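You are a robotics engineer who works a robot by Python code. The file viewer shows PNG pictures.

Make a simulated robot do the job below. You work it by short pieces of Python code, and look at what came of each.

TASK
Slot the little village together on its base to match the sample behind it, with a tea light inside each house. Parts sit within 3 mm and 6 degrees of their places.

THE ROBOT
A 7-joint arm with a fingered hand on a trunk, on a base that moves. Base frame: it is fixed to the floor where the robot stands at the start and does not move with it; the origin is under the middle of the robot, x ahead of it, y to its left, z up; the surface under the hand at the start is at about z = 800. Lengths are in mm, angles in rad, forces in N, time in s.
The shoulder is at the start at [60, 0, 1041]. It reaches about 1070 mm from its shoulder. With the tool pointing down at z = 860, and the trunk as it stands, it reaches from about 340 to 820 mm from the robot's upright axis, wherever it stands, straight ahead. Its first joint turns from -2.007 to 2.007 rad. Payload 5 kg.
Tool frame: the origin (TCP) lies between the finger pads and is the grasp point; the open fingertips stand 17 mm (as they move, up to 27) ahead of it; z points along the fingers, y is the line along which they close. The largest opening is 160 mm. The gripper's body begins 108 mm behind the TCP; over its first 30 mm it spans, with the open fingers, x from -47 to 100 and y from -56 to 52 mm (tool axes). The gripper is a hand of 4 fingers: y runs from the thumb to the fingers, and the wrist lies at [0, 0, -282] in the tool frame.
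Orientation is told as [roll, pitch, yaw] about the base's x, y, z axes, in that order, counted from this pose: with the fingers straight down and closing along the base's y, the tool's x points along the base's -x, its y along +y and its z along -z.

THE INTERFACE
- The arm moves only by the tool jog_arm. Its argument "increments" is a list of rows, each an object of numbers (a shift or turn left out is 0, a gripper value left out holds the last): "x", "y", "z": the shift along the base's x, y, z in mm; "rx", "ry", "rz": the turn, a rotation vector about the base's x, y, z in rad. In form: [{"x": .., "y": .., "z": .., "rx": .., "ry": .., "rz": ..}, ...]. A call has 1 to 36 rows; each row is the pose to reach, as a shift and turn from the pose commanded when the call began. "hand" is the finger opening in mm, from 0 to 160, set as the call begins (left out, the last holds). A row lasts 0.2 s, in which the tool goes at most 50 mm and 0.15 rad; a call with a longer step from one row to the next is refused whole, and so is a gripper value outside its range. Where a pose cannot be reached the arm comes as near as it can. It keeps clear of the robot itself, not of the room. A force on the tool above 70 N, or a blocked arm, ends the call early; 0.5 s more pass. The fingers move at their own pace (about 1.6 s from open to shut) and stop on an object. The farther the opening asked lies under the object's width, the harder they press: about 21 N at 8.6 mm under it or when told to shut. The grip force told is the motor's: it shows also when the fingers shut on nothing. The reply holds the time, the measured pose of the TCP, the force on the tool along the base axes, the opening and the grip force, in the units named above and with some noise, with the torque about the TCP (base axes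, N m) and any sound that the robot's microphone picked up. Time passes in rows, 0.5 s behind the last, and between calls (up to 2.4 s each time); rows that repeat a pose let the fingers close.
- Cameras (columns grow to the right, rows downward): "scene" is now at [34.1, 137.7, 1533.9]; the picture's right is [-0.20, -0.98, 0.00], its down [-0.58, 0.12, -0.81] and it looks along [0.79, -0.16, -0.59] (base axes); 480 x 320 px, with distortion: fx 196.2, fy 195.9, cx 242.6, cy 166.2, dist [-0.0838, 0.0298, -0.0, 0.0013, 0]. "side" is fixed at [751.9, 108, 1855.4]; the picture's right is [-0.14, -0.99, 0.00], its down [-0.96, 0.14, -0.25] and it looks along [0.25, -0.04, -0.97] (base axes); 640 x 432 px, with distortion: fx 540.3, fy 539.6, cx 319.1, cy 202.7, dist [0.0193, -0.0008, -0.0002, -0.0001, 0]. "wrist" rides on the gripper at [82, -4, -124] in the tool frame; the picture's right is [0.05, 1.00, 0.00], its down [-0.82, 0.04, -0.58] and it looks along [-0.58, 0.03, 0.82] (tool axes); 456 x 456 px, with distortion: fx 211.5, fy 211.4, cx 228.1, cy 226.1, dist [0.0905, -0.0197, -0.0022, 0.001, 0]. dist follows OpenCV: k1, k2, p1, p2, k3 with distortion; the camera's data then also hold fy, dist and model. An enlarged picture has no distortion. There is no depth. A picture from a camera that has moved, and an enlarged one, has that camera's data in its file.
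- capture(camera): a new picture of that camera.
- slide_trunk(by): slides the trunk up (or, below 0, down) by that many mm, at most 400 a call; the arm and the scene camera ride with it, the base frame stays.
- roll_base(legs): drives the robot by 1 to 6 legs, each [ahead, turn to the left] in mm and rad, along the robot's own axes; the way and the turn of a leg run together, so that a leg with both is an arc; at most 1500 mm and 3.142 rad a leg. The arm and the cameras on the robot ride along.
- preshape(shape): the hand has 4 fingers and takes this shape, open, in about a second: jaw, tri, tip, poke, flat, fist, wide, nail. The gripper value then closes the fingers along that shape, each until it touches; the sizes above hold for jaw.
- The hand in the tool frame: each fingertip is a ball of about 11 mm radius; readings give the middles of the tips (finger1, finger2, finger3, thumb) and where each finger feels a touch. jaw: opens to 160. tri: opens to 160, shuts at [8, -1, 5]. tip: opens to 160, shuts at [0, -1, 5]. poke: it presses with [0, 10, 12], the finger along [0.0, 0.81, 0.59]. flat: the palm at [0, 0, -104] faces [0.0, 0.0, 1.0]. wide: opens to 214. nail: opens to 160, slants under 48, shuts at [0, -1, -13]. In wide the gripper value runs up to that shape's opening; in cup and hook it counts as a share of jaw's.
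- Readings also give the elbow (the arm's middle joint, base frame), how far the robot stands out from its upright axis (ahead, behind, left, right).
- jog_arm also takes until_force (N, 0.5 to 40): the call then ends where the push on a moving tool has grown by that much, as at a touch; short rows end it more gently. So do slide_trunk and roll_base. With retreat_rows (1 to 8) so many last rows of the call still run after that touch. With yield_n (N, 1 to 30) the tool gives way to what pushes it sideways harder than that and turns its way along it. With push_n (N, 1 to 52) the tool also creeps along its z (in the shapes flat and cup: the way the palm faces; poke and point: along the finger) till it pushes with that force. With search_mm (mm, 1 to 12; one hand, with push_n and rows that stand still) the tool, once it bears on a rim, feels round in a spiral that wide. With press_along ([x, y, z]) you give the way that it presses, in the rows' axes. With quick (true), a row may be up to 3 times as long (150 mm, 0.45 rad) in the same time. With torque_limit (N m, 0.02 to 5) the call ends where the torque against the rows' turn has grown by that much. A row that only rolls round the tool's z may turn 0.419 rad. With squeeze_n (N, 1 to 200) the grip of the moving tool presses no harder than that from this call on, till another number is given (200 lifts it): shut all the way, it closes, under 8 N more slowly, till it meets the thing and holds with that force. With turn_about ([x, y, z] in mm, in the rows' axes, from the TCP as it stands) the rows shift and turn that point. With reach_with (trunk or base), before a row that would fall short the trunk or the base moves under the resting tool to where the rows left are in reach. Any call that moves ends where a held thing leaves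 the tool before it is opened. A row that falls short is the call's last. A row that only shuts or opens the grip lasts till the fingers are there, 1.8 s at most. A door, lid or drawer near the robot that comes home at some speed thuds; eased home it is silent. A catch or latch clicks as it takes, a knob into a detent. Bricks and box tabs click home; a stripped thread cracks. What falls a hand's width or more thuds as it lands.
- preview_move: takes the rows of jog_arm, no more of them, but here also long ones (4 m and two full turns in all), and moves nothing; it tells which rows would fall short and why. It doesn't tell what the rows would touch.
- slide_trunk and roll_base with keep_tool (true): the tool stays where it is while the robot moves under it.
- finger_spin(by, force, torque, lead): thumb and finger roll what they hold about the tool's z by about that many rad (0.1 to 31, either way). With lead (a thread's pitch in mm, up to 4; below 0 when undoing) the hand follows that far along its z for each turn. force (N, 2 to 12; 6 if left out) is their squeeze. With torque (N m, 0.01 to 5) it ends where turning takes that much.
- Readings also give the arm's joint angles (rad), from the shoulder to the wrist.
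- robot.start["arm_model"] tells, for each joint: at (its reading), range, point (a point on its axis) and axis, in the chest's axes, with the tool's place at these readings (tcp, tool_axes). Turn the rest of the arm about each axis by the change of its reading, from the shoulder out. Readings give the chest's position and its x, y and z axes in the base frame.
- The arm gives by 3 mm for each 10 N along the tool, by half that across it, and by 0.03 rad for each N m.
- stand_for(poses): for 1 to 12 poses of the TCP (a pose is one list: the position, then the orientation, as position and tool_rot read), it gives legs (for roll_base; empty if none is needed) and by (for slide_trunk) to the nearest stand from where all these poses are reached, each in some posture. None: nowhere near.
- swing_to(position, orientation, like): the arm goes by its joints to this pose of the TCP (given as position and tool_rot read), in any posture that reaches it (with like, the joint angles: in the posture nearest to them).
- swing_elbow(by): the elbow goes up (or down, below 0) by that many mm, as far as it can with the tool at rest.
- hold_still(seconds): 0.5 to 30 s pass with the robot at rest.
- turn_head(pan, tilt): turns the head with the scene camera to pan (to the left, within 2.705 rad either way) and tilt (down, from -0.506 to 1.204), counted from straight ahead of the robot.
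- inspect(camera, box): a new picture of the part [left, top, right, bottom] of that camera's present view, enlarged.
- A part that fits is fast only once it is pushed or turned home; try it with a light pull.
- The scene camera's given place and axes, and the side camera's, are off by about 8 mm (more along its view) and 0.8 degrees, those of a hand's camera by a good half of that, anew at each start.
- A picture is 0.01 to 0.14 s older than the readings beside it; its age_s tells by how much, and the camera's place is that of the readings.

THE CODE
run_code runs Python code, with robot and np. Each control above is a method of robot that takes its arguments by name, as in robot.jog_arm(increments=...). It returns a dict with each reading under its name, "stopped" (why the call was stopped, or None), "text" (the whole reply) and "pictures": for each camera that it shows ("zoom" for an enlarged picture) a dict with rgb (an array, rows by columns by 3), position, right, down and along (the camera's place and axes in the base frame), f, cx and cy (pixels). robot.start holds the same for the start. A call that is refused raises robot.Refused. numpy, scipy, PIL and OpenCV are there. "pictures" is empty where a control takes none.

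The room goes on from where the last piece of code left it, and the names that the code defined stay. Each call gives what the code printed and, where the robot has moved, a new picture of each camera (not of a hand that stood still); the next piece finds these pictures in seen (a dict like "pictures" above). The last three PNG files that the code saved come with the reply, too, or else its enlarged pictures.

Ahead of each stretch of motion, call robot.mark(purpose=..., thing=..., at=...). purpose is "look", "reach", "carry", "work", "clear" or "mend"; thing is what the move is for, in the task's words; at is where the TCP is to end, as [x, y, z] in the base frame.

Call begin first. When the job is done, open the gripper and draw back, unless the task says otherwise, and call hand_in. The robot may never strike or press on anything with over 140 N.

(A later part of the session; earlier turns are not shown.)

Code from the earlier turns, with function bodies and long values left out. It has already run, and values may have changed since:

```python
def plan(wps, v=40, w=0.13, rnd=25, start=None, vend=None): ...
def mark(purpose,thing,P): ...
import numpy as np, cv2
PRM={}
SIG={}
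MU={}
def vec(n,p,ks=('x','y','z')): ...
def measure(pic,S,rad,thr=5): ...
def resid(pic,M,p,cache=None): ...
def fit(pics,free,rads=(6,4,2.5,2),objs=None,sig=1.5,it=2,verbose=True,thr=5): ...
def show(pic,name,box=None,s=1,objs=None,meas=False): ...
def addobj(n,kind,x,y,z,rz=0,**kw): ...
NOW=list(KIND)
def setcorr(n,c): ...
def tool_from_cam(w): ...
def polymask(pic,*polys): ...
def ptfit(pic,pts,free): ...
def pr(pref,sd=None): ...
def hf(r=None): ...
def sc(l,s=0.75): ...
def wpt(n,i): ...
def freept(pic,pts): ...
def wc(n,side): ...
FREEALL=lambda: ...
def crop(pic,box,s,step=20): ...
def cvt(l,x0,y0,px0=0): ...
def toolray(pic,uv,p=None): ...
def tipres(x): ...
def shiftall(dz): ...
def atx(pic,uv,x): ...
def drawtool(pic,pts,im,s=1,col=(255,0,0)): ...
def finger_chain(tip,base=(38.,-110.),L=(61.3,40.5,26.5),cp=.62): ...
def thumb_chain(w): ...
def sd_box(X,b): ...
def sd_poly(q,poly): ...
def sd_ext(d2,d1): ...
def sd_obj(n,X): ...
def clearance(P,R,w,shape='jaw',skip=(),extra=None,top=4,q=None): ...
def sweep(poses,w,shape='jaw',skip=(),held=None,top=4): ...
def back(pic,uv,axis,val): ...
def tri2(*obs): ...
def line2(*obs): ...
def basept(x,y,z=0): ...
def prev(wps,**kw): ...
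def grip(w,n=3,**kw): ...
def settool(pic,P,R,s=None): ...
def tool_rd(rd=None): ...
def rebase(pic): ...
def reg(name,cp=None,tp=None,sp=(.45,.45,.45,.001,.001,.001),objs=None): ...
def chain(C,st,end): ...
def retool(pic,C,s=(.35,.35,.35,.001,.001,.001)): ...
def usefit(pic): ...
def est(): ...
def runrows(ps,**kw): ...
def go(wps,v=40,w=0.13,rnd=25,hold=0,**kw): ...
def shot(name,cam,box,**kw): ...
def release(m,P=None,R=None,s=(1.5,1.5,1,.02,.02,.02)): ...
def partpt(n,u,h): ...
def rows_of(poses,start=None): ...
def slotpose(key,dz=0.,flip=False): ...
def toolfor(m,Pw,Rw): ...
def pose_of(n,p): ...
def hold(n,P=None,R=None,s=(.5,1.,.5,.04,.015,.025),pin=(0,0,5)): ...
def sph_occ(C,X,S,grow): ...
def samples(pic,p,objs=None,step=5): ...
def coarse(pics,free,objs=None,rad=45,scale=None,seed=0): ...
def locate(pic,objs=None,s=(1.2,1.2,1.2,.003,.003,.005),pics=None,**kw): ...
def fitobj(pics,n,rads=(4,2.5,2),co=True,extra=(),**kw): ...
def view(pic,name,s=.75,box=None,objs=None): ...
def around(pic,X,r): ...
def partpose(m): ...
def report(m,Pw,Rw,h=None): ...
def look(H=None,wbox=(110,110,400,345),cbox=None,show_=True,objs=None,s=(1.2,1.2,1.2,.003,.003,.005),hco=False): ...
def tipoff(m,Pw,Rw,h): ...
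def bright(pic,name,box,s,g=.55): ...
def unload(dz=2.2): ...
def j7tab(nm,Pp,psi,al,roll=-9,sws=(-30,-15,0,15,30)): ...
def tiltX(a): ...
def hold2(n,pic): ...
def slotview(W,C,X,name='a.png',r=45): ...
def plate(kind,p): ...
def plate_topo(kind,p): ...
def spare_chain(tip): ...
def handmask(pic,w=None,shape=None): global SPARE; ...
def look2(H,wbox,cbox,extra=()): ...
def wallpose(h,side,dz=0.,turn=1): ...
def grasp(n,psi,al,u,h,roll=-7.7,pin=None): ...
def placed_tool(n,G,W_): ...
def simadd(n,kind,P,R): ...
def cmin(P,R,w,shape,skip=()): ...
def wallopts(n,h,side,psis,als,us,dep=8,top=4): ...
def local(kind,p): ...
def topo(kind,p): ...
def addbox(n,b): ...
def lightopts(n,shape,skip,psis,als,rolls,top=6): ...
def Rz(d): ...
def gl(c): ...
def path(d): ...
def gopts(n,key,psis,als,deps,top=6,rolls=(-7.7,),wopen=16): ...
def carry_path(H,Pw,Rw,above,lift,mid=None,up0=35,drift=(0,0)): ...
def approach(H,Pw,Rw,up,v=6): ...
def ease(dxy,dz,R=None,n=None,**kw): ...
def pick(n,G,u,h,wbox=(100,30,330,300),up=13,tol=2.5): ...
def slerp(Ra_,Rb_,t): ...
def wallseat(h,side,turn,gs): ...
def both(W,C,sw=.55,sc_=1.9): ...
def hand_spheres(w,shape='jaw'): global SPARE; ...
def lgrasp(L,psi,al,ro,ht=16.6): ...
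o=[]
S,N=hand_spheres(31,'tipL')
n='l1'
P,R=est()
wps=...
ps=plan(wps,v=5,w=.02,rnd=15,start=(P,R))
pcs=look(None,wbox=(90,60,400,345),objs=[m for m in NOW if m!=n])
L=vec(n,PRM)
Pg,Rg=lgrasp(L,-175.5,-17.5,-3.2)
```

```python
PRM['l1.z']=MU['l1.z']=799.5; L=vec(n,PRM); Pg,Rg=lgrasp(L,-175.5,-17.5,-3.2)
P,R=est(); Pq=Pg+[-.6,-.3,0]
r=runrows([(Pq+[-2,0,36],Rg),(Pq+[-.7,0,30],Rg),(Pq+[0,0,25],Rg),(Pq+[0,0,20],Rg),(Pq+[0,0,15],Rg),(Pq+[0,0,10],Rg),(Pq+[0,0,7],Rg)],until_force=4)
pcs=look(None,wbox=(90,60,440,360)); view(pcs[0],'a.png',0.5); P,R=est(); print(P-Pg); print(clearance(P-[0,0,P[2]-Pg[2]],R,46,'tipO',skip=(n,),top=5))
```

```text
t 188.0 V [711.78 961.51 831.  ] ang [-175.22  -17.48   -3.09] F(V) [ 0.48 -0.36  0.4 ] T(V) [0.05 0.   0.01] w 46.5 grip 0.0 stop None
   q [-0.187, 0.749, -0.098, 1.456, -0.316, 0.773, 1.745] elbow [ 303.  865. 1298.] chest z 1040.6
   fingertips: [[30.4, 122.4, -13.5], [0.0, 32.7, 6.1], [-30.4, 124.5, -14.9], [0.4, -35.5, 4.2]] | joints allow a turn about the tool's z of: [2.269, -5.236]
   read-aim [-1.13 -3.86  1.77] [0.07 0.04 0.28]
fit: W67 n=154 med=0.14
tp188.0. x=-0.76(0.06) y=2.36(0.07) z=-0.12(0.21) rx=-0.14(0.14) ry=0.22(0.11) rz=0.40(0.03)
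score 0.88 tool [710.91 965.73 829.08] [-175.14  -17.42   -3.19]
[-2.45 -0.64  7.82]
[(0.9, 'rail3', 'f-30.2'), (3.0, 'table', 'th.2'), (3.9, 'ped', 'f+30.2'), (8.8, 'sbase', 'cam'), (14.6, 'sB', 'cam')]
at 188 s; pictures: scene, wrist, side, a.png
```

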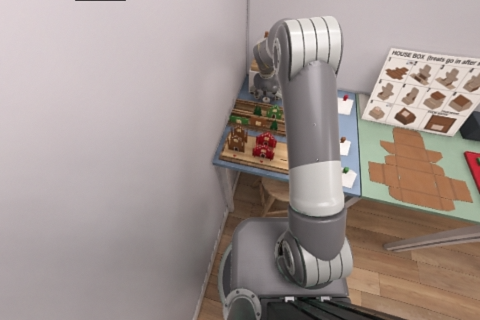

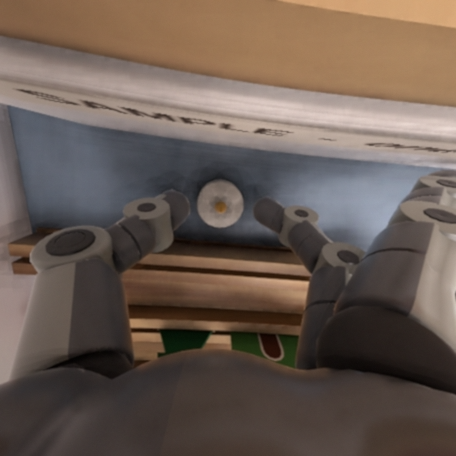

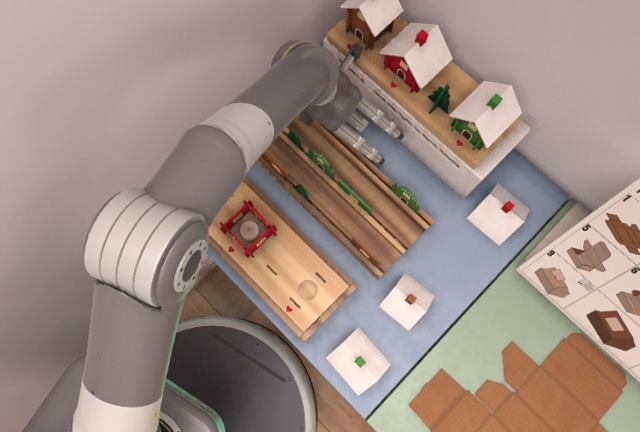

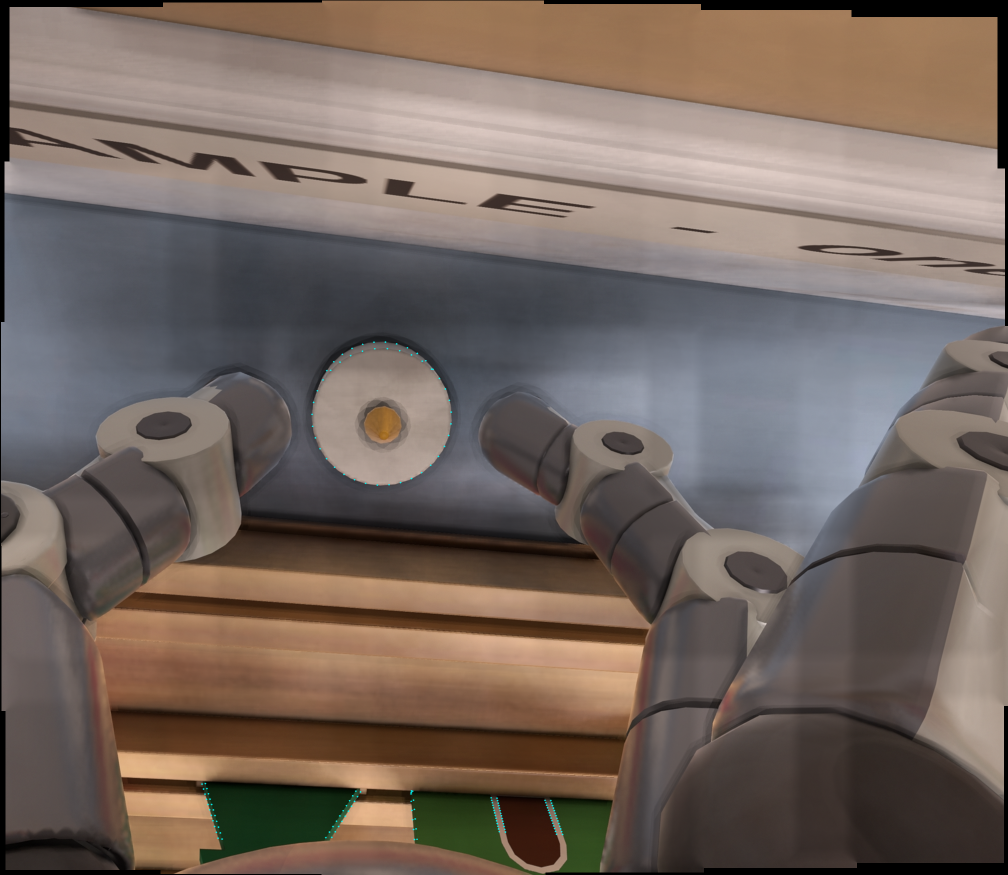

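```python
P,R=est(); d=np.array([1.8,.5,0])
r=runrows([(P+d*.6+[0,0,-2],R),(P+d+[0,0,-4.5],R),(P+d+[0,0,-6.5],R),(P+d+[0,0,-7.7],R)],until_force=3)
pcs=look(None,wbox=(90,60,440,360)); view(pcs[0],'a.png',0.5); P,R=est(); print(P-Pg); print(clearance(P,R,31,'tipL',skip=(n,),top=5))
```

```text
t 189.1 V [713.72 964.81 822.4 ] ang [-175.39  -17.42   -3.04] F(V) [ 0.28  0.04 -0.4 ] T(V) [-0.02  0.    0.  ] w 46.5 grip 0.0 stop None
   q [-0.188, 0.764, -0.098, 1.447, -0.312, 0.764, 1.751] elbow [ 305.  866. 1292.] chest z 1040.6
   fingertips: [[30.4, 122.4, -13.5], [0.0, 32.7, 6.1], [-30.4, 124.5, -14.9], [0.4, -35.5, 4.2]] | joints allow a turn about the tool's z of: [2.269, -5.236]
   read-aim [ 1.15 -1.23  1.1 ] [ 0.15 -0.04 -0.2 ]
fit: W68 n=99 med=0.17
tp189.1. x=-0.23(0.06) y=3.75(0.06) z=-0.07(0.21) rx=-0.13(0.16) ry=0.25(0.11) rz=0.38(0.03)
score 0.84 tool [713.24 967.61 821.42] [-175.16  -17.39   -3.18]
[-0.12  1.24  0.17]
[(-0.3, 'ped', 'f+30.2'), (-0.2, 'rail3', 'f-30.j2'), (3.9, 'table', 'th.2'), (8.4, 'sbase', 'cam'), (9.2, 'rackfloor', 'f-30.2')]
at 189 s; pictures: scene, wrist, side, a.png
```

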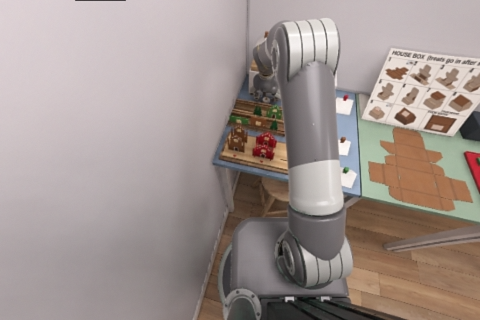

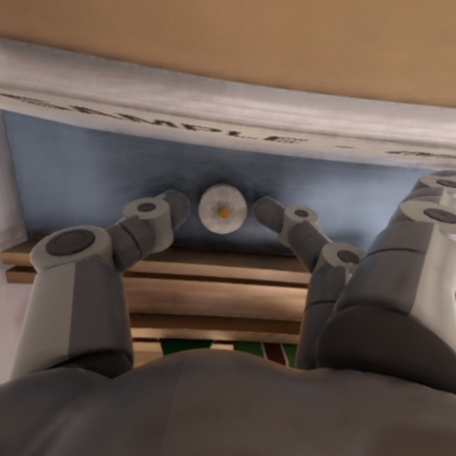

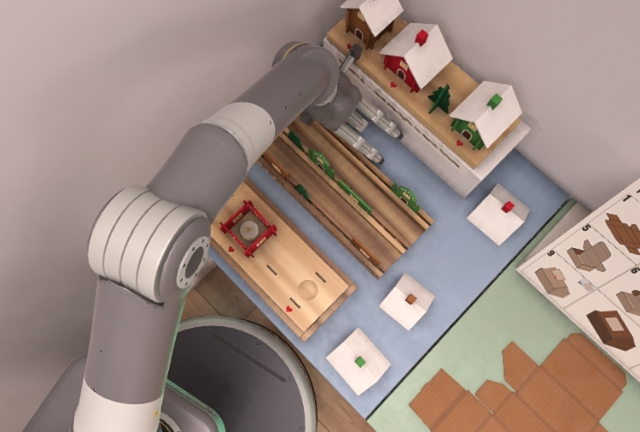

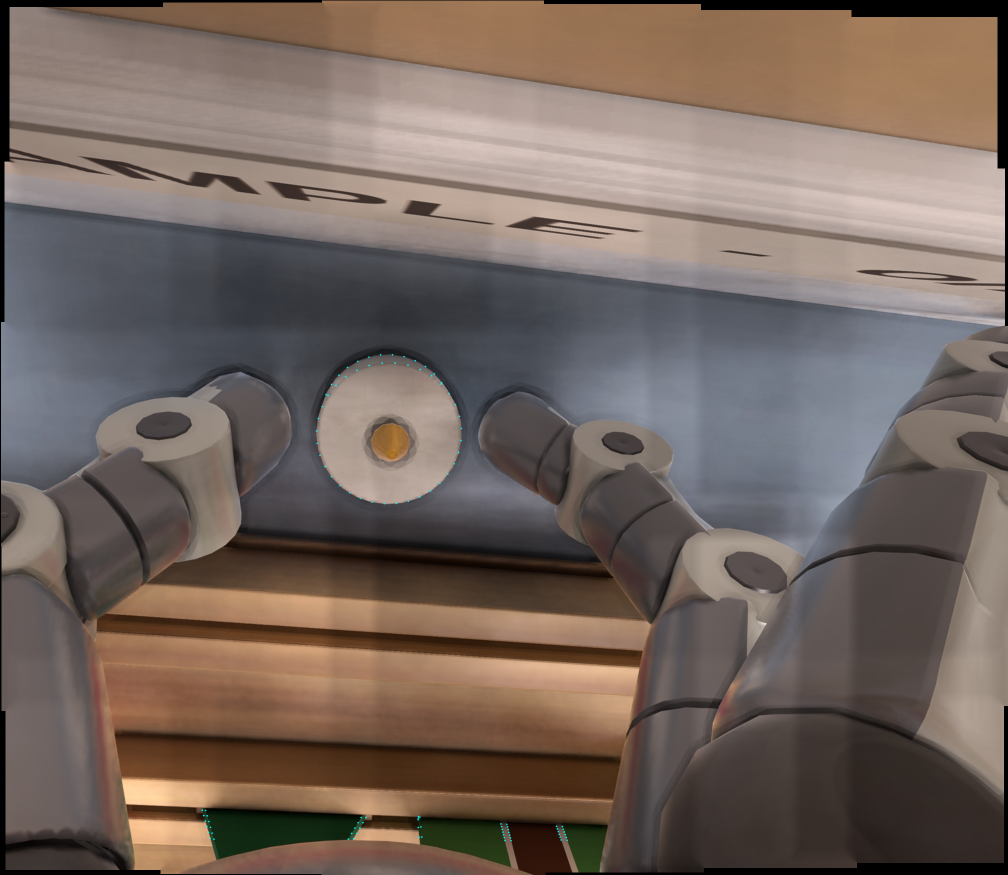

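```python
P,R=est()
r=runrows([(P+[0,-.3,-.6],R)]*4,hand=26,squeeze_n=5)
pcs=look(None,wbox=(90,60,440,360),objs=[m for m in NOW if m!=n]); W=pcs[0]
H=hold(n,s=(1,1.5,.3,.01,.01,.001)); W['objs']=list(NOW); fitobj([W],H,co=False); print(partpose(H)[0]); view(W,'a.png',0.5)
Pw=basept(0,PRM['b.yG'],0); Pa,Ra=est(); off=Pa-partpose(H)[0]
for d in (-95,-80,-65,-50,-30,-15,0,15,30):
    Rt=Rz(d)@Ra; Pt=Pw+Rz(d)@off
    print(d,-175+d,clearance(Pt,Rt,44,'tipL',skip=('base',),top=3))
```

```text
t 191.0 V [713.34 963.46 821.9 ] ang [-175.45  -17.42   -3.04] F(V) [-1.46  0.21  1.4 ] T(V) [ 0.02  0.01 -0.09] w 31.1 grip 4.9 stop None
   q [-0.187, 0.764, -0.099, 1.45, -0.311, 0.759, 1.754] elbow [ 305.  866. 1292.] chest z 1040.6
   mean force: [-0.22, 0.47, 0.9] | fingertips: [[30.3, 104.7, -1.0], [-0.4, 26.8, 5.8], [-30.6, 105.1, 0.6], [-0.4, -27.1, 3.5]] | touch: [[38.9, 106.3, 1.8], [0.0, 18.7, 6.2], -, [-1.0, -18.0, 6.0]] | joints allow a turn about the tool's z of: [2.269, -5.236]
   read-aim [ 0.55 -3.75  1.05] [ 0.15 -0.12 -0.29]
fit: W69 n=53 med=0.17
tp191.0. x=-0.95(0.29) y=2.84(0.46) z=-0.45(0.40) rx=-0.13(0.17) ry=0.23(0.17) rz=0.38(0.24)
score 0.89 tool [712.52 966.4  820.44] [-175.16  -17.41   -3.18]
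fit: W69 n=21 med=0.44
score 0.00 l1h. x=0.12(0.17) y=0.33(0.13) z=-0.00(0.28) rx=0.05(0.53) ry=-0.01(0.47) rz=0.00(0.06)
[715.01 965.9  799.56]
-95 -270 [(22.8, 'table', 'th.2'), (44.5, 'wB2', 'th.0'), (64.2, 'gR2p', 'f-30.j1')]
-80 -255 [(22.8, 'table', 'th.2'), (51.3, 'wB2', 'th.j1'), (68.2, 'rail1', 'th.2')]
-65 -240 [(22.8, 'table', 'th.2'), (52.8, 'rG', 'f+30.2'), (58.6, 'gR1p', 'th.j1')]
-50 -225 [(22.8, 'table', 'th.2'), (30.5, 'rG', 'f+30.2'), (42.8, 'gR1p', 'th.j1')]
-30 -205 [(6.8, 'rG', 'f+30.2'), (22.8, 'table', 'th.2'), (40.2, 'gR1p', 'th.j1')]
-15 -190 [(14.0, 'rG', 'f-30.2'), (22.8, 'table', 'th.2'), (38.8, 'gR2p', 'th.j1')]
0 -175 [(-6.1, 'rG', 'f-30.2'), (22.8, 'table', 'th.2'), (42.2, 'gR2p', 'th.j1')]
15 -160 [(6.2, 'rG', 'f-30.2'), (22.8, 'table', 'th.2'), (47.6, 'gR2p', 'th.j1')]
30 -145 [(22.8, 'table', 'th.2'), (26.6, 'rG', 'f-30.2'), (33.7, 'wB2', 'f+30.2')]
at 191 s; pictures: scene, wrist, side, a.png
```

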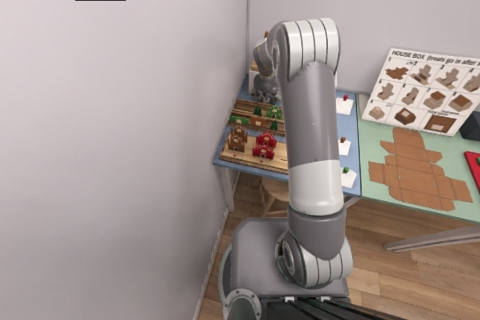

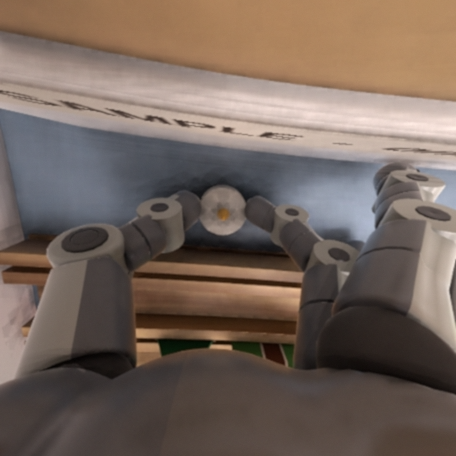

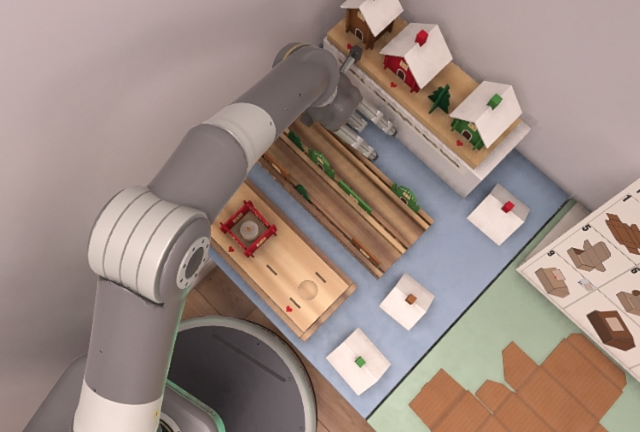

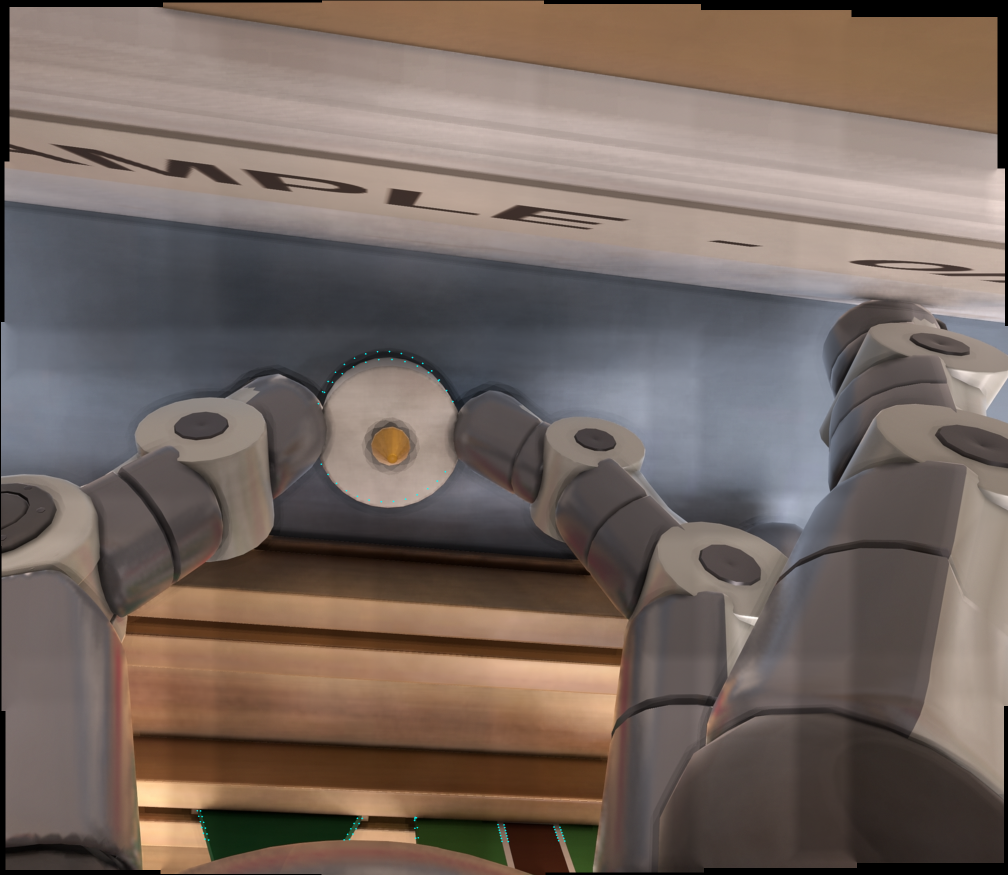

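```python
for d in (-45,-55,-65): j7tab('light',Pw+Rz(d)@off,-175+d,-17.4,-3.2)
mark('carry','tea light',Pw+Rz(-48)@off)
r=runrows([(Pa+[-1,0,5],Ra),(Pa+[-3.5,0,17],Ra),(Pa+[-7,0,32],Ra)])
pcs=look(None,wbox=(90,60,440,360)); W=pcs[0]; SIG[H+'.x']=2; fitobj([W],H,co=True); view(W,'a.png',0.5); print(partpose(H))
```

```text
light -220 -17.4 -30: j7 3.24 j6 1.04 elY 596 | -15: j7 3.15 j6 0.79 elY 677 | 0: j7 2.89 j6 0.58 elY 766 | 15: j7 2.39 j6 0.49 elY 855 | 30: j7 1.83 j6 0.56 elY 940
light -230 -17.4 -30: j7 3.37 j6 1.10 elY 602 | -15: j7 3.27 j6 0.86 elY 682 | 0: j7 3.03 j6 0.66 elY 770 | 15: j7 2.59 j6 0.57 elY 858 | 30: j7 2.09 j6 0.62 elY 942
light -240 -17.4 -30: j7 3.48 j6 1.16 elY 608 | -15: j7 3.38 j6 0.92 elY 687 | 0: j7 3.15 j6 0.73 elY 773 | 15: j7 2.76 j6 0.64 elY 861 | 30: j7 2.30 j6 0.69 elY 943
t 192.1 V [707.92 964.37 854.  ] ang [-175.45  -17.59   -3.09] F(V) [ 0.28 -0.46  0.2 ] T(V) [-0.03 -0.    0.01] w 31.3 grip 3.1 stop None
   q [-0.195, 0.705, -0.105, 1.464, -0.321, 0.812, 1.728] elbow [ 292.  859. 1313.] chest z 1040.6
   fingertips: [[30.6, 106.3, -1.6], [-0.5, 27.7, 7.0], [-30.1, 106.7, -2.6], [-0.4, -27.1, 3.5]] | touch: [-, [0.0, 18.4, 6.4], -, [-0.1, -15.8, 5.0]] | joints allow a turn about the tool's z of: [2.269, -5.061]
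   read-aim [ 2.21 -2.64  1.64] [ 0.09 -0.19 -0.2 ]
fit: W70 n=334 med=0.20
tp192.1. x=-0.51(0.11) y=2.45(0.16) z=0.31(0.22) rx=-0.18(0.06) ry=0.30(0.11) rz=0.41(0.08)
score 0.82 tool [705.96 966.01 853.2 ] [-175.12  -17.34   -3.22]
fit: W70 n=42 med=0.18
score 0.85 l1h. x=-1.43(0.14) y=1.37(0.07) z=-0.18(0.21) rx=0.07(0.39) ry=-0.01(0.34) rz=-0.00(0.06)
(array([706.96, 964.34, 832.07]), array([[ 1., -0.,  0.],
       [ 0.,  1., -0.],
       [-0.,  0.,  1.]]))
at 192 s; pictures: scene, wrist, side, a.png
```

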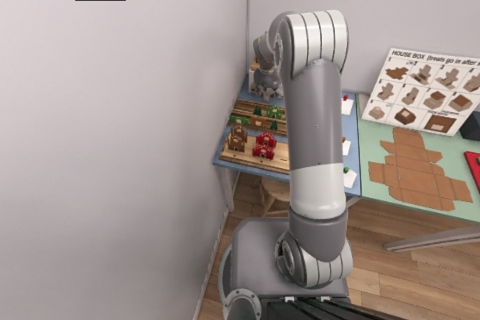

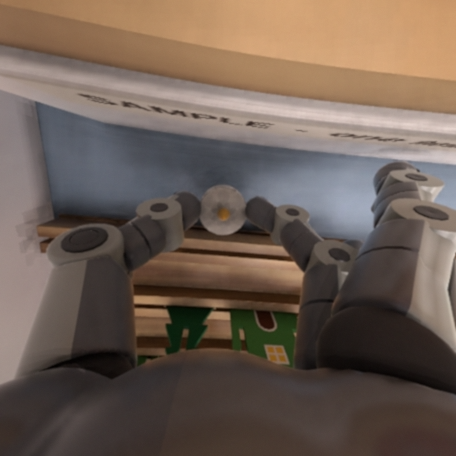

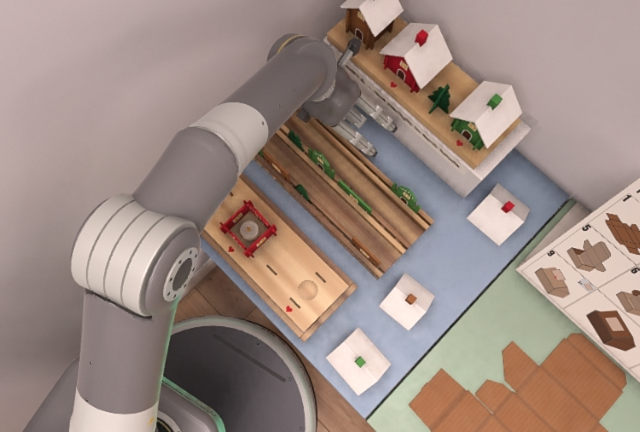

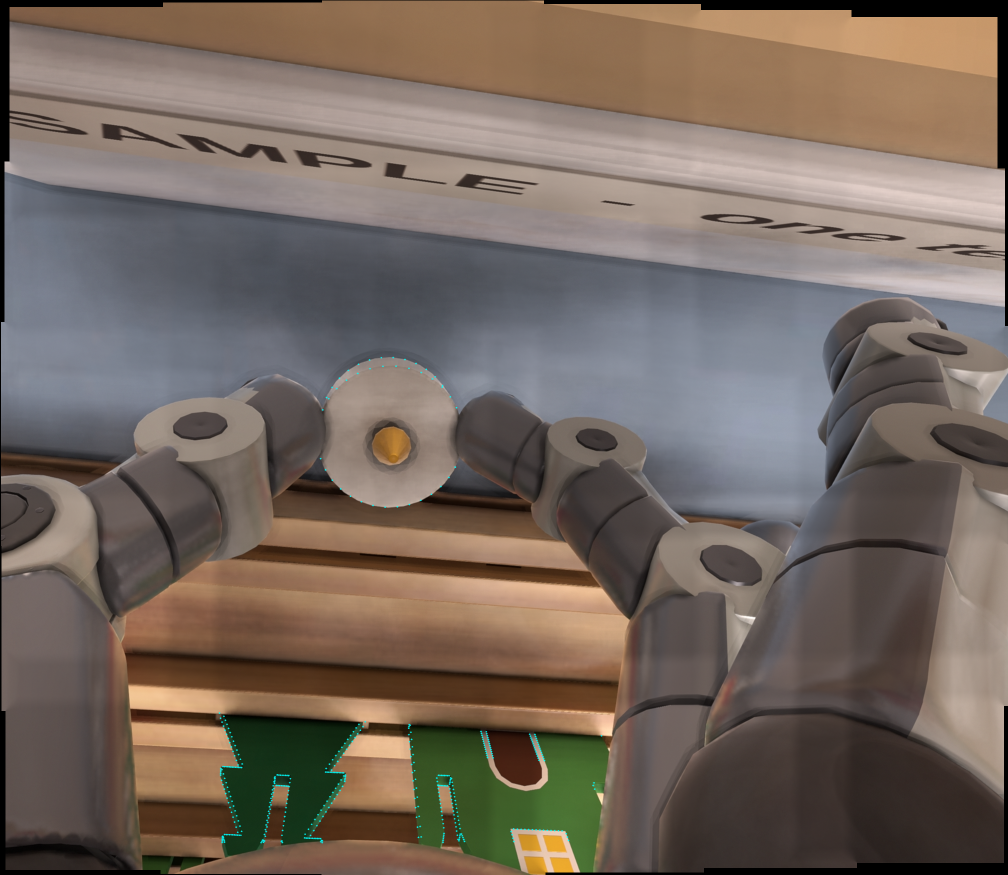

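```python
Pa,Ra=est(); off=Pa-partpose(H)[0]; d=-44; Rt=Rz(d)@Ra; Pt=Pw+Rz(d)@off
wps=[(Pa+[-14,0,45],Ra),(Pa+[-38,-5,100],Ra),(Pa+[-120,-60,108],Rz(d*.3)@Ra),(Pt+[50,35,100],Rz(d*.95)@Ra),(Pt+[0,0,60],Rt),(Pt+[0,0,16],Rt)]
ps=plan(wps,v=4,w=.02,rnd=15,start=(Pa,Ra)); c=sweep(ps[2:],31,'tipL',held=H,top=8); print(c); assert c[0][0]>6
prev(wps,v=38,w=.12,rnd=15)
r=go(wps,v=38,w=.12,rnd=15)
pcs=look(H,wbox=(60,40,400,345)); view(pcs[0],'a.png',0.45); Pl,Rl=partpose(H); print(Pl-Pw,Rl[:,2])
```

```text
[(9.6, 'ped', 'f+30.2', 0), (16.0, 'base', 'extra', 124), (18.7, 'rail3', 'extra', 0), (22.0, 'sB', 'cam', 0), (22.2, 'sbase', 'f+30.j2', 0), (24.5, 'sR', 'cam', 0), (31.3, 'rG', 'f+30.2', 124), (36.0, 'gG1', 'extra', 41)]
every row is in reach
t 195.8 V [407.72 754.94 857.5 ] ang [140.55 -17.48  -3.21] F(V) [-0.22  0.04 -0.6 ] T(V) [ 0.   -0.03 -0.02] w 31.3 grip 3.5 stop None
   q [-0.365, 0.077, -0.382, 2.454, -0.661, 0.613, 2.766] elbow [  99.  774. 1424.] chest z 1040.6
   fingertips: [[30.5, 109.8, -2.7], [0.4, 26.9, 6.3], [-30.5, 109.7, -2.7], [-0.4, -27.1, 3.5]] | touch: [-, [0.2, 18.2, 6.3], -, [-0.7, -15.4, 4.3]] | joints allow a turn about the tool's z of: [0.175, -5.76]
   read-aim [ 0.18 -1.3   0.21] [-0.05 -0.11 -0.28]
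fit: W71 n=264 med=0.20
tp195.8. x=-1.31(0.06) y=3.36(0.04) z=-0.06(0.05) rx=0.00(0.03) ry=0.31(0.06) rz=0.22(0.01)
score 0.89 tool [407.02 757.87 856.89] [140.7  -17.41  -3.27]
fit: W71 n=41 med=0.28
score 0.00 l1h. x=-1.46(0.13) y=1.23(0.08) z=-0.01(0.21) rx=-0.04(0.41) ry=0.31(0.32) rz=0.00(0.06)
[-0.64  0.89 15.46] [-0.    0.01  1.  ]
at 196 s; pictures: scene, wrist, side, a.png
```

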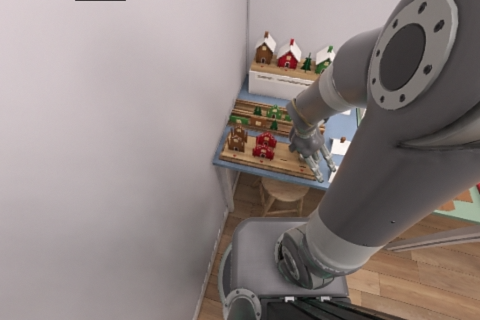

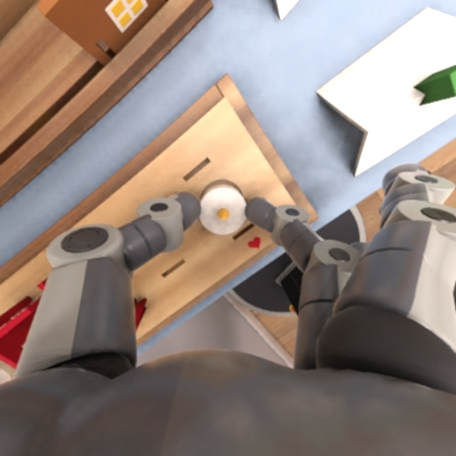

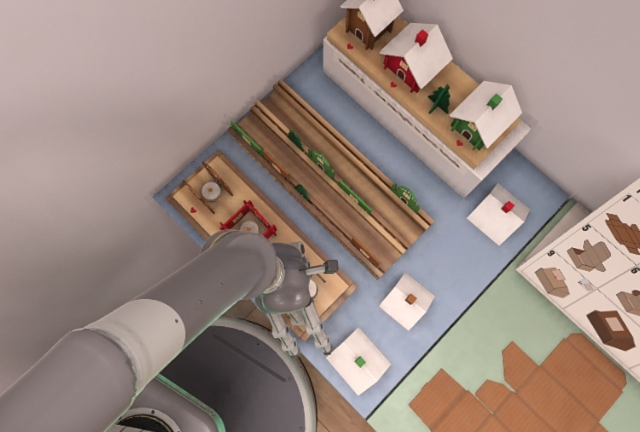

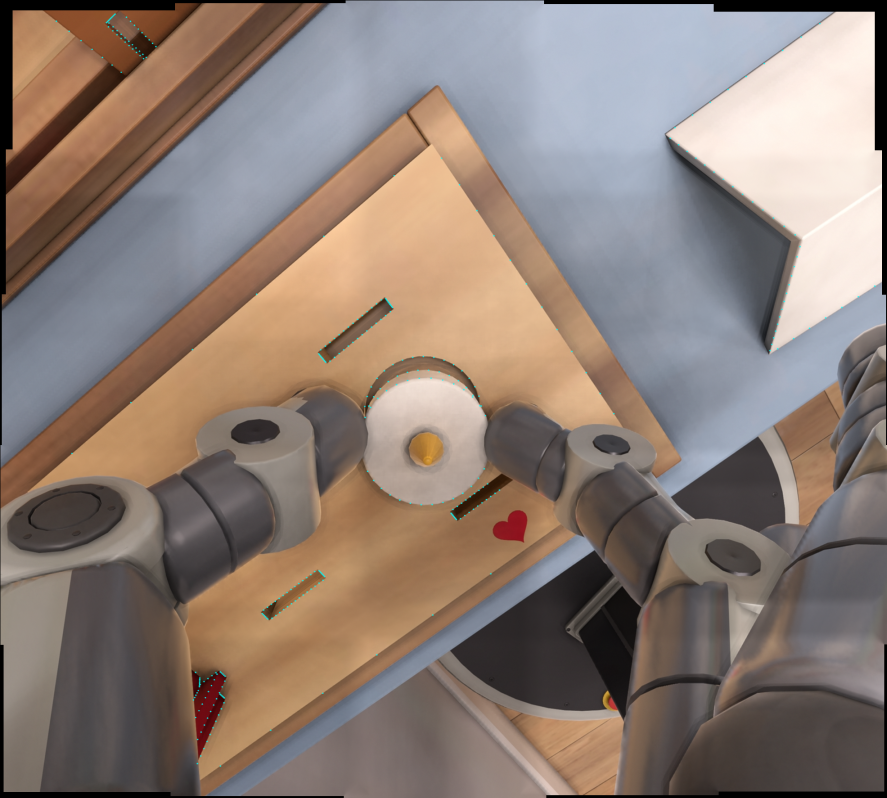

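```python
P,R=est(); d=(Pw-Pl)*[.8,.8,1]
r=runrows([(P+d*[.7,.7,0]+[0,0,-4],R),(P+d*[1,1,0]+[0,0,-10],R),(P+d+[0,0,2],R),(P+d+[0,0,.7],R)])
pcs=look(H,wbox=(60,40,400,345)); view(pcs[0],'a.png',0.45); Pl,Rl=partpose(H); print(Pl-Pw,Rl[:,2])
```

```text
t 196.8 V [410.78 754.54 844.1 ] ang [140.61 -17.59  -3.27] F(V) [ 0.65 -0.98  1.5 ] T(V) [ 0.07 -0.06 -0.01] w 31.5 grip 3.1 stop None
   q [-0.358, 0.119, -0.386, 2.459, -0.656, 0.557, 2.794] elbow [ 111.  784. 1421.] chest z 1040.6
   fingertips: [[30.5, 109.8, -2.7], [0.4, 26.9, 6.3], [-30.5, 109.7, -2.7], [-0.4, -27.1, 3.5]] | touch: [-, [-0.5, 17.4, 5.7], -, [-3.2, -22.0, 9.9]] | joints allow a turn about the tool's z of: [0.175, -5.934]
   read-aim [ 3.11 -2.72  1.63] [-0.04 -0.14 -0.09]
fit: W72 n=230 med=0.16
tp196.8. x=0.04(0.05) y=2.57(0.03) z=1.23(0.07) rx=0.04(0.03) ry=0.26(0.09) rz=0.26(0.01)
score 0.92 tool [408.88 756.37 843.41] [140.73 -17.42  -3.21]
fit: W72 n=42 med=0.24
score 0.00 l1h. x=-1.47(0.13) y=1.40(0.08) z=0.00(0.20) rx=-0.09(0.42) ry=0.20(0.31) rz=-0.00(0.06)
[ 1.09 -0.72  1.98] [-0.  0.  1.]
at 197 s; pictures: scene, wrist, side, a.png
```

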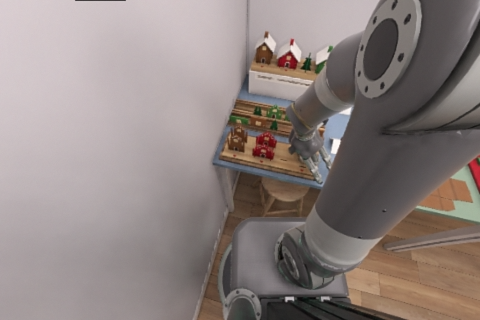

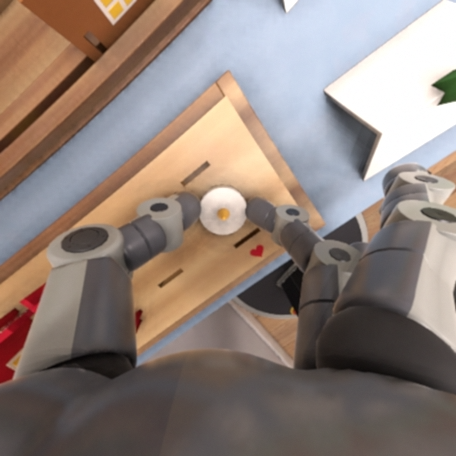

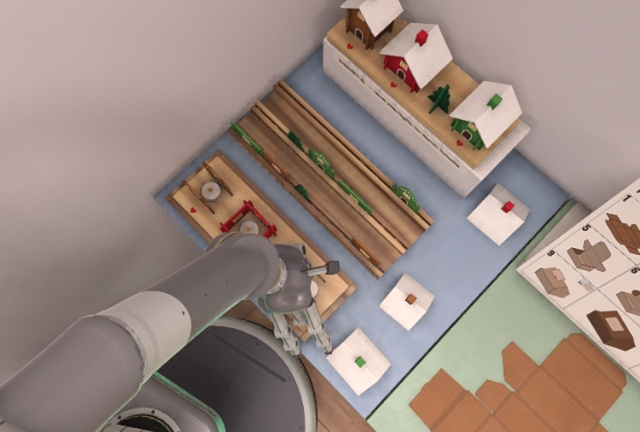

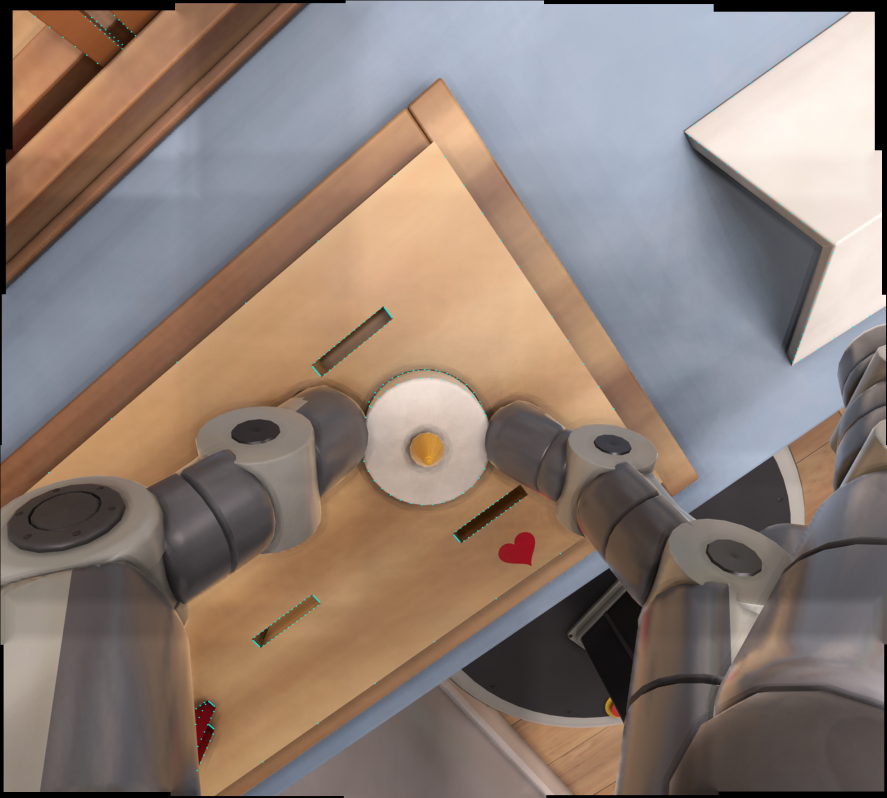

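```python
P,R=est()
r=runrows([(P+[-.6,.4,.4],R),(P+[-1.15,.75,.3],R)])
pcs=look(H,wbox=(60,40,400,345)); view(pcs[0],'a.png',0.45); Pl,Rl=partpose(H); print(Pl-Pw,Rl[:,2])
```

```text
t 197.3 V [407.96 754.76 843.5 ] ang [140.49 -17.53  -3.15] F(V) [-0.14 -0.52 -0.2 ] T(V) [ 0.01  0.   -0.01] w 31.5 grip 3.0 stop None
   q [-0.36, 0.115, -0.387, 2.464, -0.658, 0.555, 2.796] elbow [ 110.  782. 1421.] chest z 1040.6
   fingertips: [[30.5, 109.8, -2.7], [0.4, 26.9, 6.3], [-30.5, 109.7, -2.7], [-0.4, -27.1, 3.5]] | touch: [-, [0.1, 17.8, 6.8], -, [-1.1, -17.9, 5.7]] | joints allow a turn about the tool's z of: [0.175, -5.934]
   read-aim [ 0.67 -2.52 -0.23] [ 0.01 -0.12 -0.11]
fit: W73 n=224 med=0.17
tp197.3. x=-0.24(0.05) y=1.51(0.03) z=0.56(0.07) rx=0.10(0.03) ry=0.20(0.09) rz=0.27(0.01)
score 0.92 tool [407.46 756.06 843.05] [140.71 -17.43  -3.12]
fit: W73 n=42 med=0.24
score 0.00 l1h. x=-1.47(0.13) y=1.44(0.08) z=-0.02(0.20) rx=-0.04(0.41) ry=0.26(0.31) rz=0.00(0.06)
[-0.33 -1.03  1.63] [-0.  0.  1.]
at 197 s; pictures: scene, wrist, side, a.png
```

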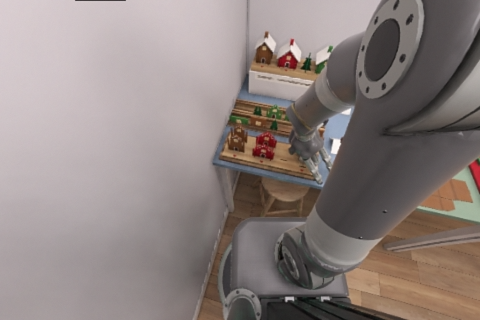

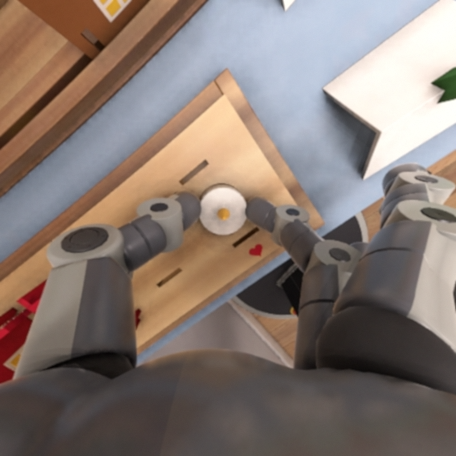

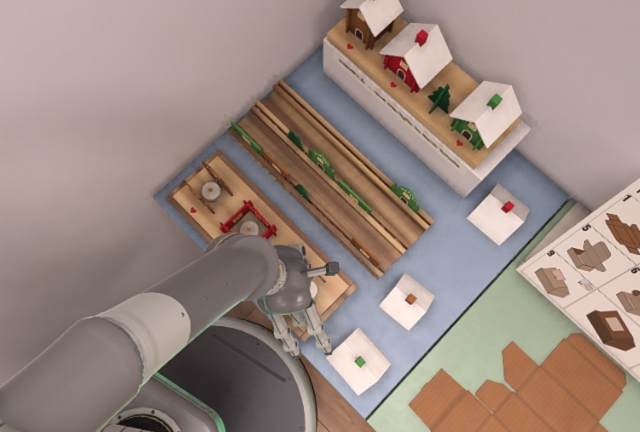

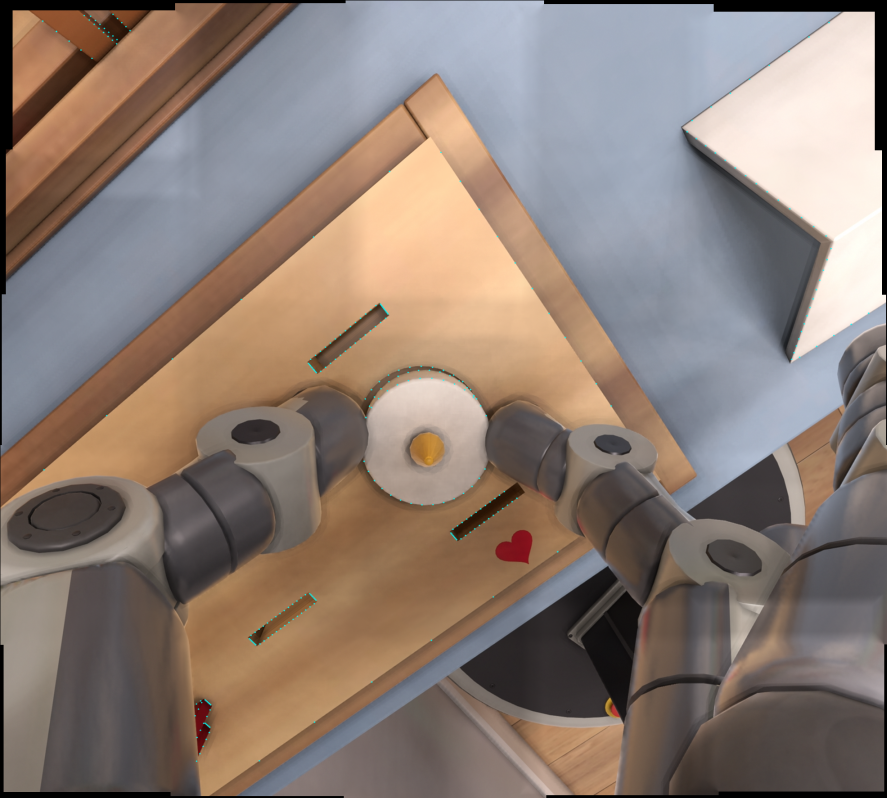

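```python
P,R=est()
r=runrows([(P+[.15,.6,0],R),(P+[.25,1.0,-.2],R)])
pcs=look(H,wbox=(60,40,400,345)); view(pcs[0],'a.png',0.45); Pl,Rl=partpose(H); print(Pl-Pw,Rl[:,2])
```

```text
t 197.8 V [408.26 755.66 844.5 ] ang [140.49 -17.53  -3.15] F(V) [0.12 0.16 0.9 ] T(V) [0. 0. 0.] w 31.5 grip 2.4 stop None
   q [-0.361, 0.115, -0.386, 2.464, -0.66, 0.557, 2.8] elbow [ 110.  782. 1421.] chest z 1040.6
   fingertips: [[30.5, 109.8, -2.7], [0.4, 26.9, 6.3], [-30.5, 109.7, -2.7], [-0.4, -27.1, 3.5]] | touch: [-, [0.5, 18.9, 6.1], -, [-1.5, -17.2, 7.1]] | joints allow a turn about the tool's z of: [0.175, -5.934]
   read-aim [ 0.71 -1.85  1.13] [-0.07 -0.04 -0.17]
fit: W74 n=219 med=0.18
tp197.8. x=-0.91(0.05) y=1.49(0.03) z=0.75(0.07) rx=0.06(0.03) ry=0.20(0.09) rz=0.26(0.02)
score 0.92 tool [407.03 757.04 843.04] [140.71 -17.45  -3.15]
fit: W74 n=42 med=0.22
score 0.00 l1h. x=-1.47(0.13) y=1.46(0.08) z=-0.03(0.20) rx=-0.02(0.41) ry=0.25(0.31) rz=0.00(0.06)
[-0.76 -0.07  1.63] [-0.  0.  1.]
at 198 s; pictures: scene, wrist, side, a.png
```

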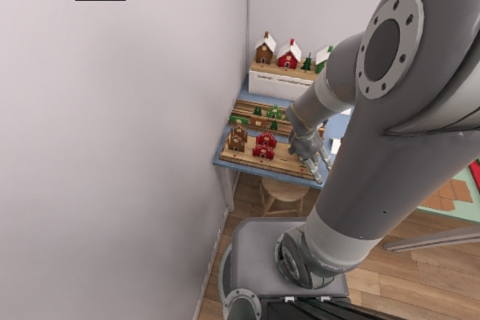

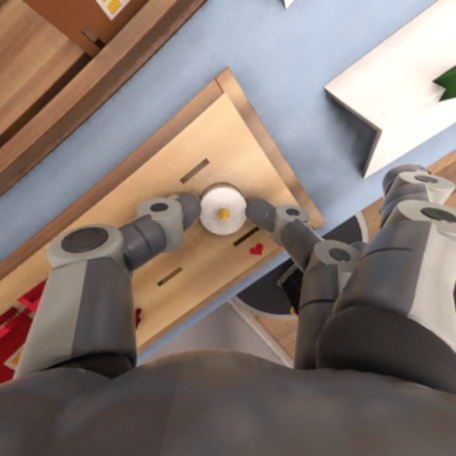

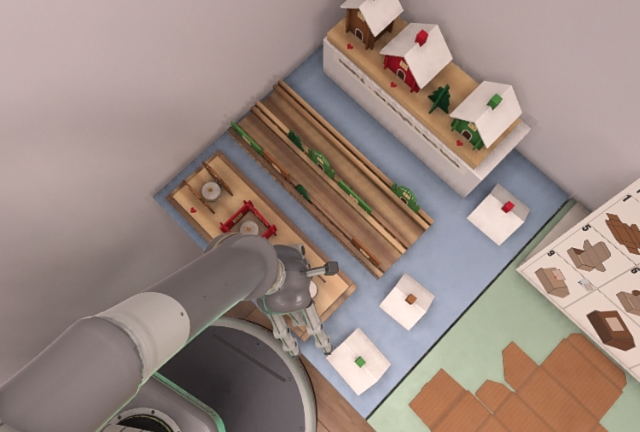

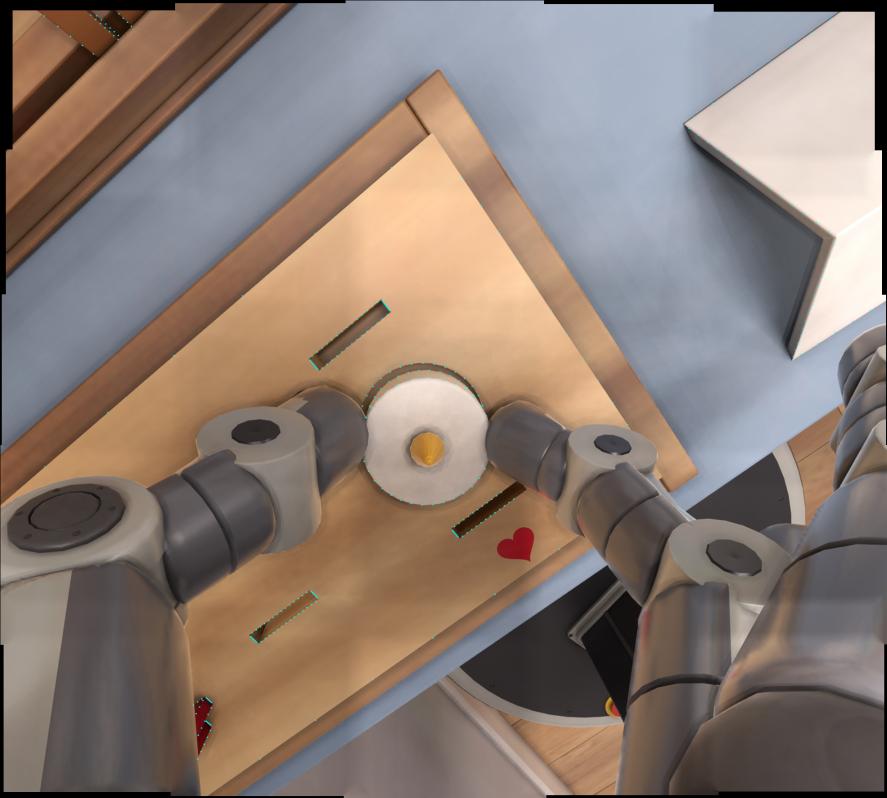

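```python
P,R=est()
mark('clear','tea light',P+[0,0,14])
Lp=release(H,Pw+[0,0,-3],np.eye(3),s=(1,1,1,.03,.03,.001))
r=runrows([(P+[.4,0,0],R),(P+[.4,0,0],R),(P+[.4,0,2],R),(P+[.4,0,8],R),(P+[.4,0,15],R)],hand=43)
pcs=look(None,wbox=(60,40,400,345),objs=[m for m in NOW if m!=Lp]); fitobj(pcs,Lp,co=False); print(vec(Lp,PRM)-Pw); view(pcs[0],'a.png',0.45)
gopts('gG2','Gb',(-270,),(0,8,15,22),(12.5,),top=8)
simadd('gGs','gG',*slotpose('Gb'))
gopts('gG1','Gf',(-270,),(0,8,15,22),(12.5,),top=8)
NOW.remove('gGs')
```

```text
t 200.1 V [408.66 755.37 857.7 ] ang [140.72 -17.59  -3.15] F(V) [-0.62 -0.66  0.2 ] T(V) [ 0.    0.02 -0.01] w 44.1 grip 0.0 stop None
   q [-0.363, 0.077, -0.382, 2.454, -0.661, 0.613, 2.763] elbow [  98.  770. 1423.] chest z 1040.6
   fingertips: [[29.6, 123.0, -13.5], [0.4, 32.6, 5.5], [-30.1, 124.2, -14.3], [0.2, -35.0, 3.6]] | joints allow a turn about the tool's z of: [0.175, -5.76]
   read-aim [ 1.1  -1.51 -0.52] [-0.07 -0.02 -0.02]
fit: W75 n=286 med=0.24
tp200.1. x=-1.17(0.06) y=1.79(0.04) z=0.16(0.05) rx=0.06(0.03) ry=0.27(0.06) rz=0.31(0.01)
score 0.87 tool [407.18 757.34 857.45] [140.77 -17.4   -3.2 ]
fit: W75 n=36 med=0.29
score 0.00 l1p. x=407.81(0.34) y=754.62(0.31) z=817.32(0.50) rx=0.25(1.14) ry=-0.18(1.08) rz=0.00(0.06)
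[ 0.42 -0.44 -2.81]
gG2 Gb
   (19.6, -270, 0, 12.5, -7.7, False, 90, (19.6, 'ped', 'th.0'), (33.7, 'l1p', 'f+0.2'))
   (19.6, -270, 0, 12.5, -7.7, True, -90, (19.6, 'ped', 'th.0'), (21.6, 'wB2', 'f-30.2'))
   (19.1, -270, 8, 12.5, -7.7, False, 90, (19.1, 'ped', 'th.j1'), (33.7, 'l1p', 'f+0.2'))
   (19.1, -270, 8, 12.5, -7.7, True, -90, (19.1, 'ped', 'th.j1'), (25.6, 'wB2', 'f-30.2'))
   (18.7, -270, 15, 12.5, -7.7, False, 90, (18.7, 'ped', 'th.j1'), (33.6, 'l1p', 'f+0.2'))
   (18.7, -270, 15, 12.5, -7.7, True, -90, (18.7, 'ped', 'th.j1'), (24.9, 'wB2', 'f+30.2'))
   (18.6, -270, 22, 12.5, -7.7, False, 90, (18.6, 'ped', 'th.j1'), (33.6, 'l1p', 'f+0.2'))
   (18.6, -270, 22, 12.5, -7.7, True, -90, (18.6, 'ped', 'th.j1'), (22.6, 'wB2', 'f+30.2'))
gG1 Gf
   (20.7, -270, 0, 12.5, -7.7, True, -90, (26.3, 'tB', 'f+30.2'), (20.7, 'gGs', 'f-30.2'))
   (19.4, -270, 8, 12.5, -7.7, True, -90, (25.0, 'tB', 'f+30.2'), (19.4, 'gGs', 'f+30.2'))
   (18.1, -270, 15, 12.5, -7.7, True, -90, (24.0, 'tB', 'f+30.2'), (18.1, 'gGs', 'f+30.2'))
   (16.7, -270, 22, 12.5, -7.7, True, -90, (23.1, 'tB', 'f+30.2'), (16.7, 'gGs', 'f+30.2'))
   (15.0, -270, 22, 12.5, -7.7, False, 90, (23.1, 'tB', 'f+30.2'), (15.0, 'gGs', 'th.1'))
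   (14.5, -270, 15, 12.5, -7.7, False, 90, (24.0, 'tB', 'f+30.2'), (14.5, 'gGs', 'th.1'))
   (14.1, -270, 8, 12.5, -7.7, False, 90, (25.0, 'tB', 'f+30.2'), (14.1, 'gGs', 'th.1'))
   (14.0, -270, 0, 12.5, -7.7, False, 90, (26.3, 'tB', 'f+30.2'), (14.0, 'gGs', 'th.1'))
at 200 s; pictures: scene, wrist, side, a.png
```

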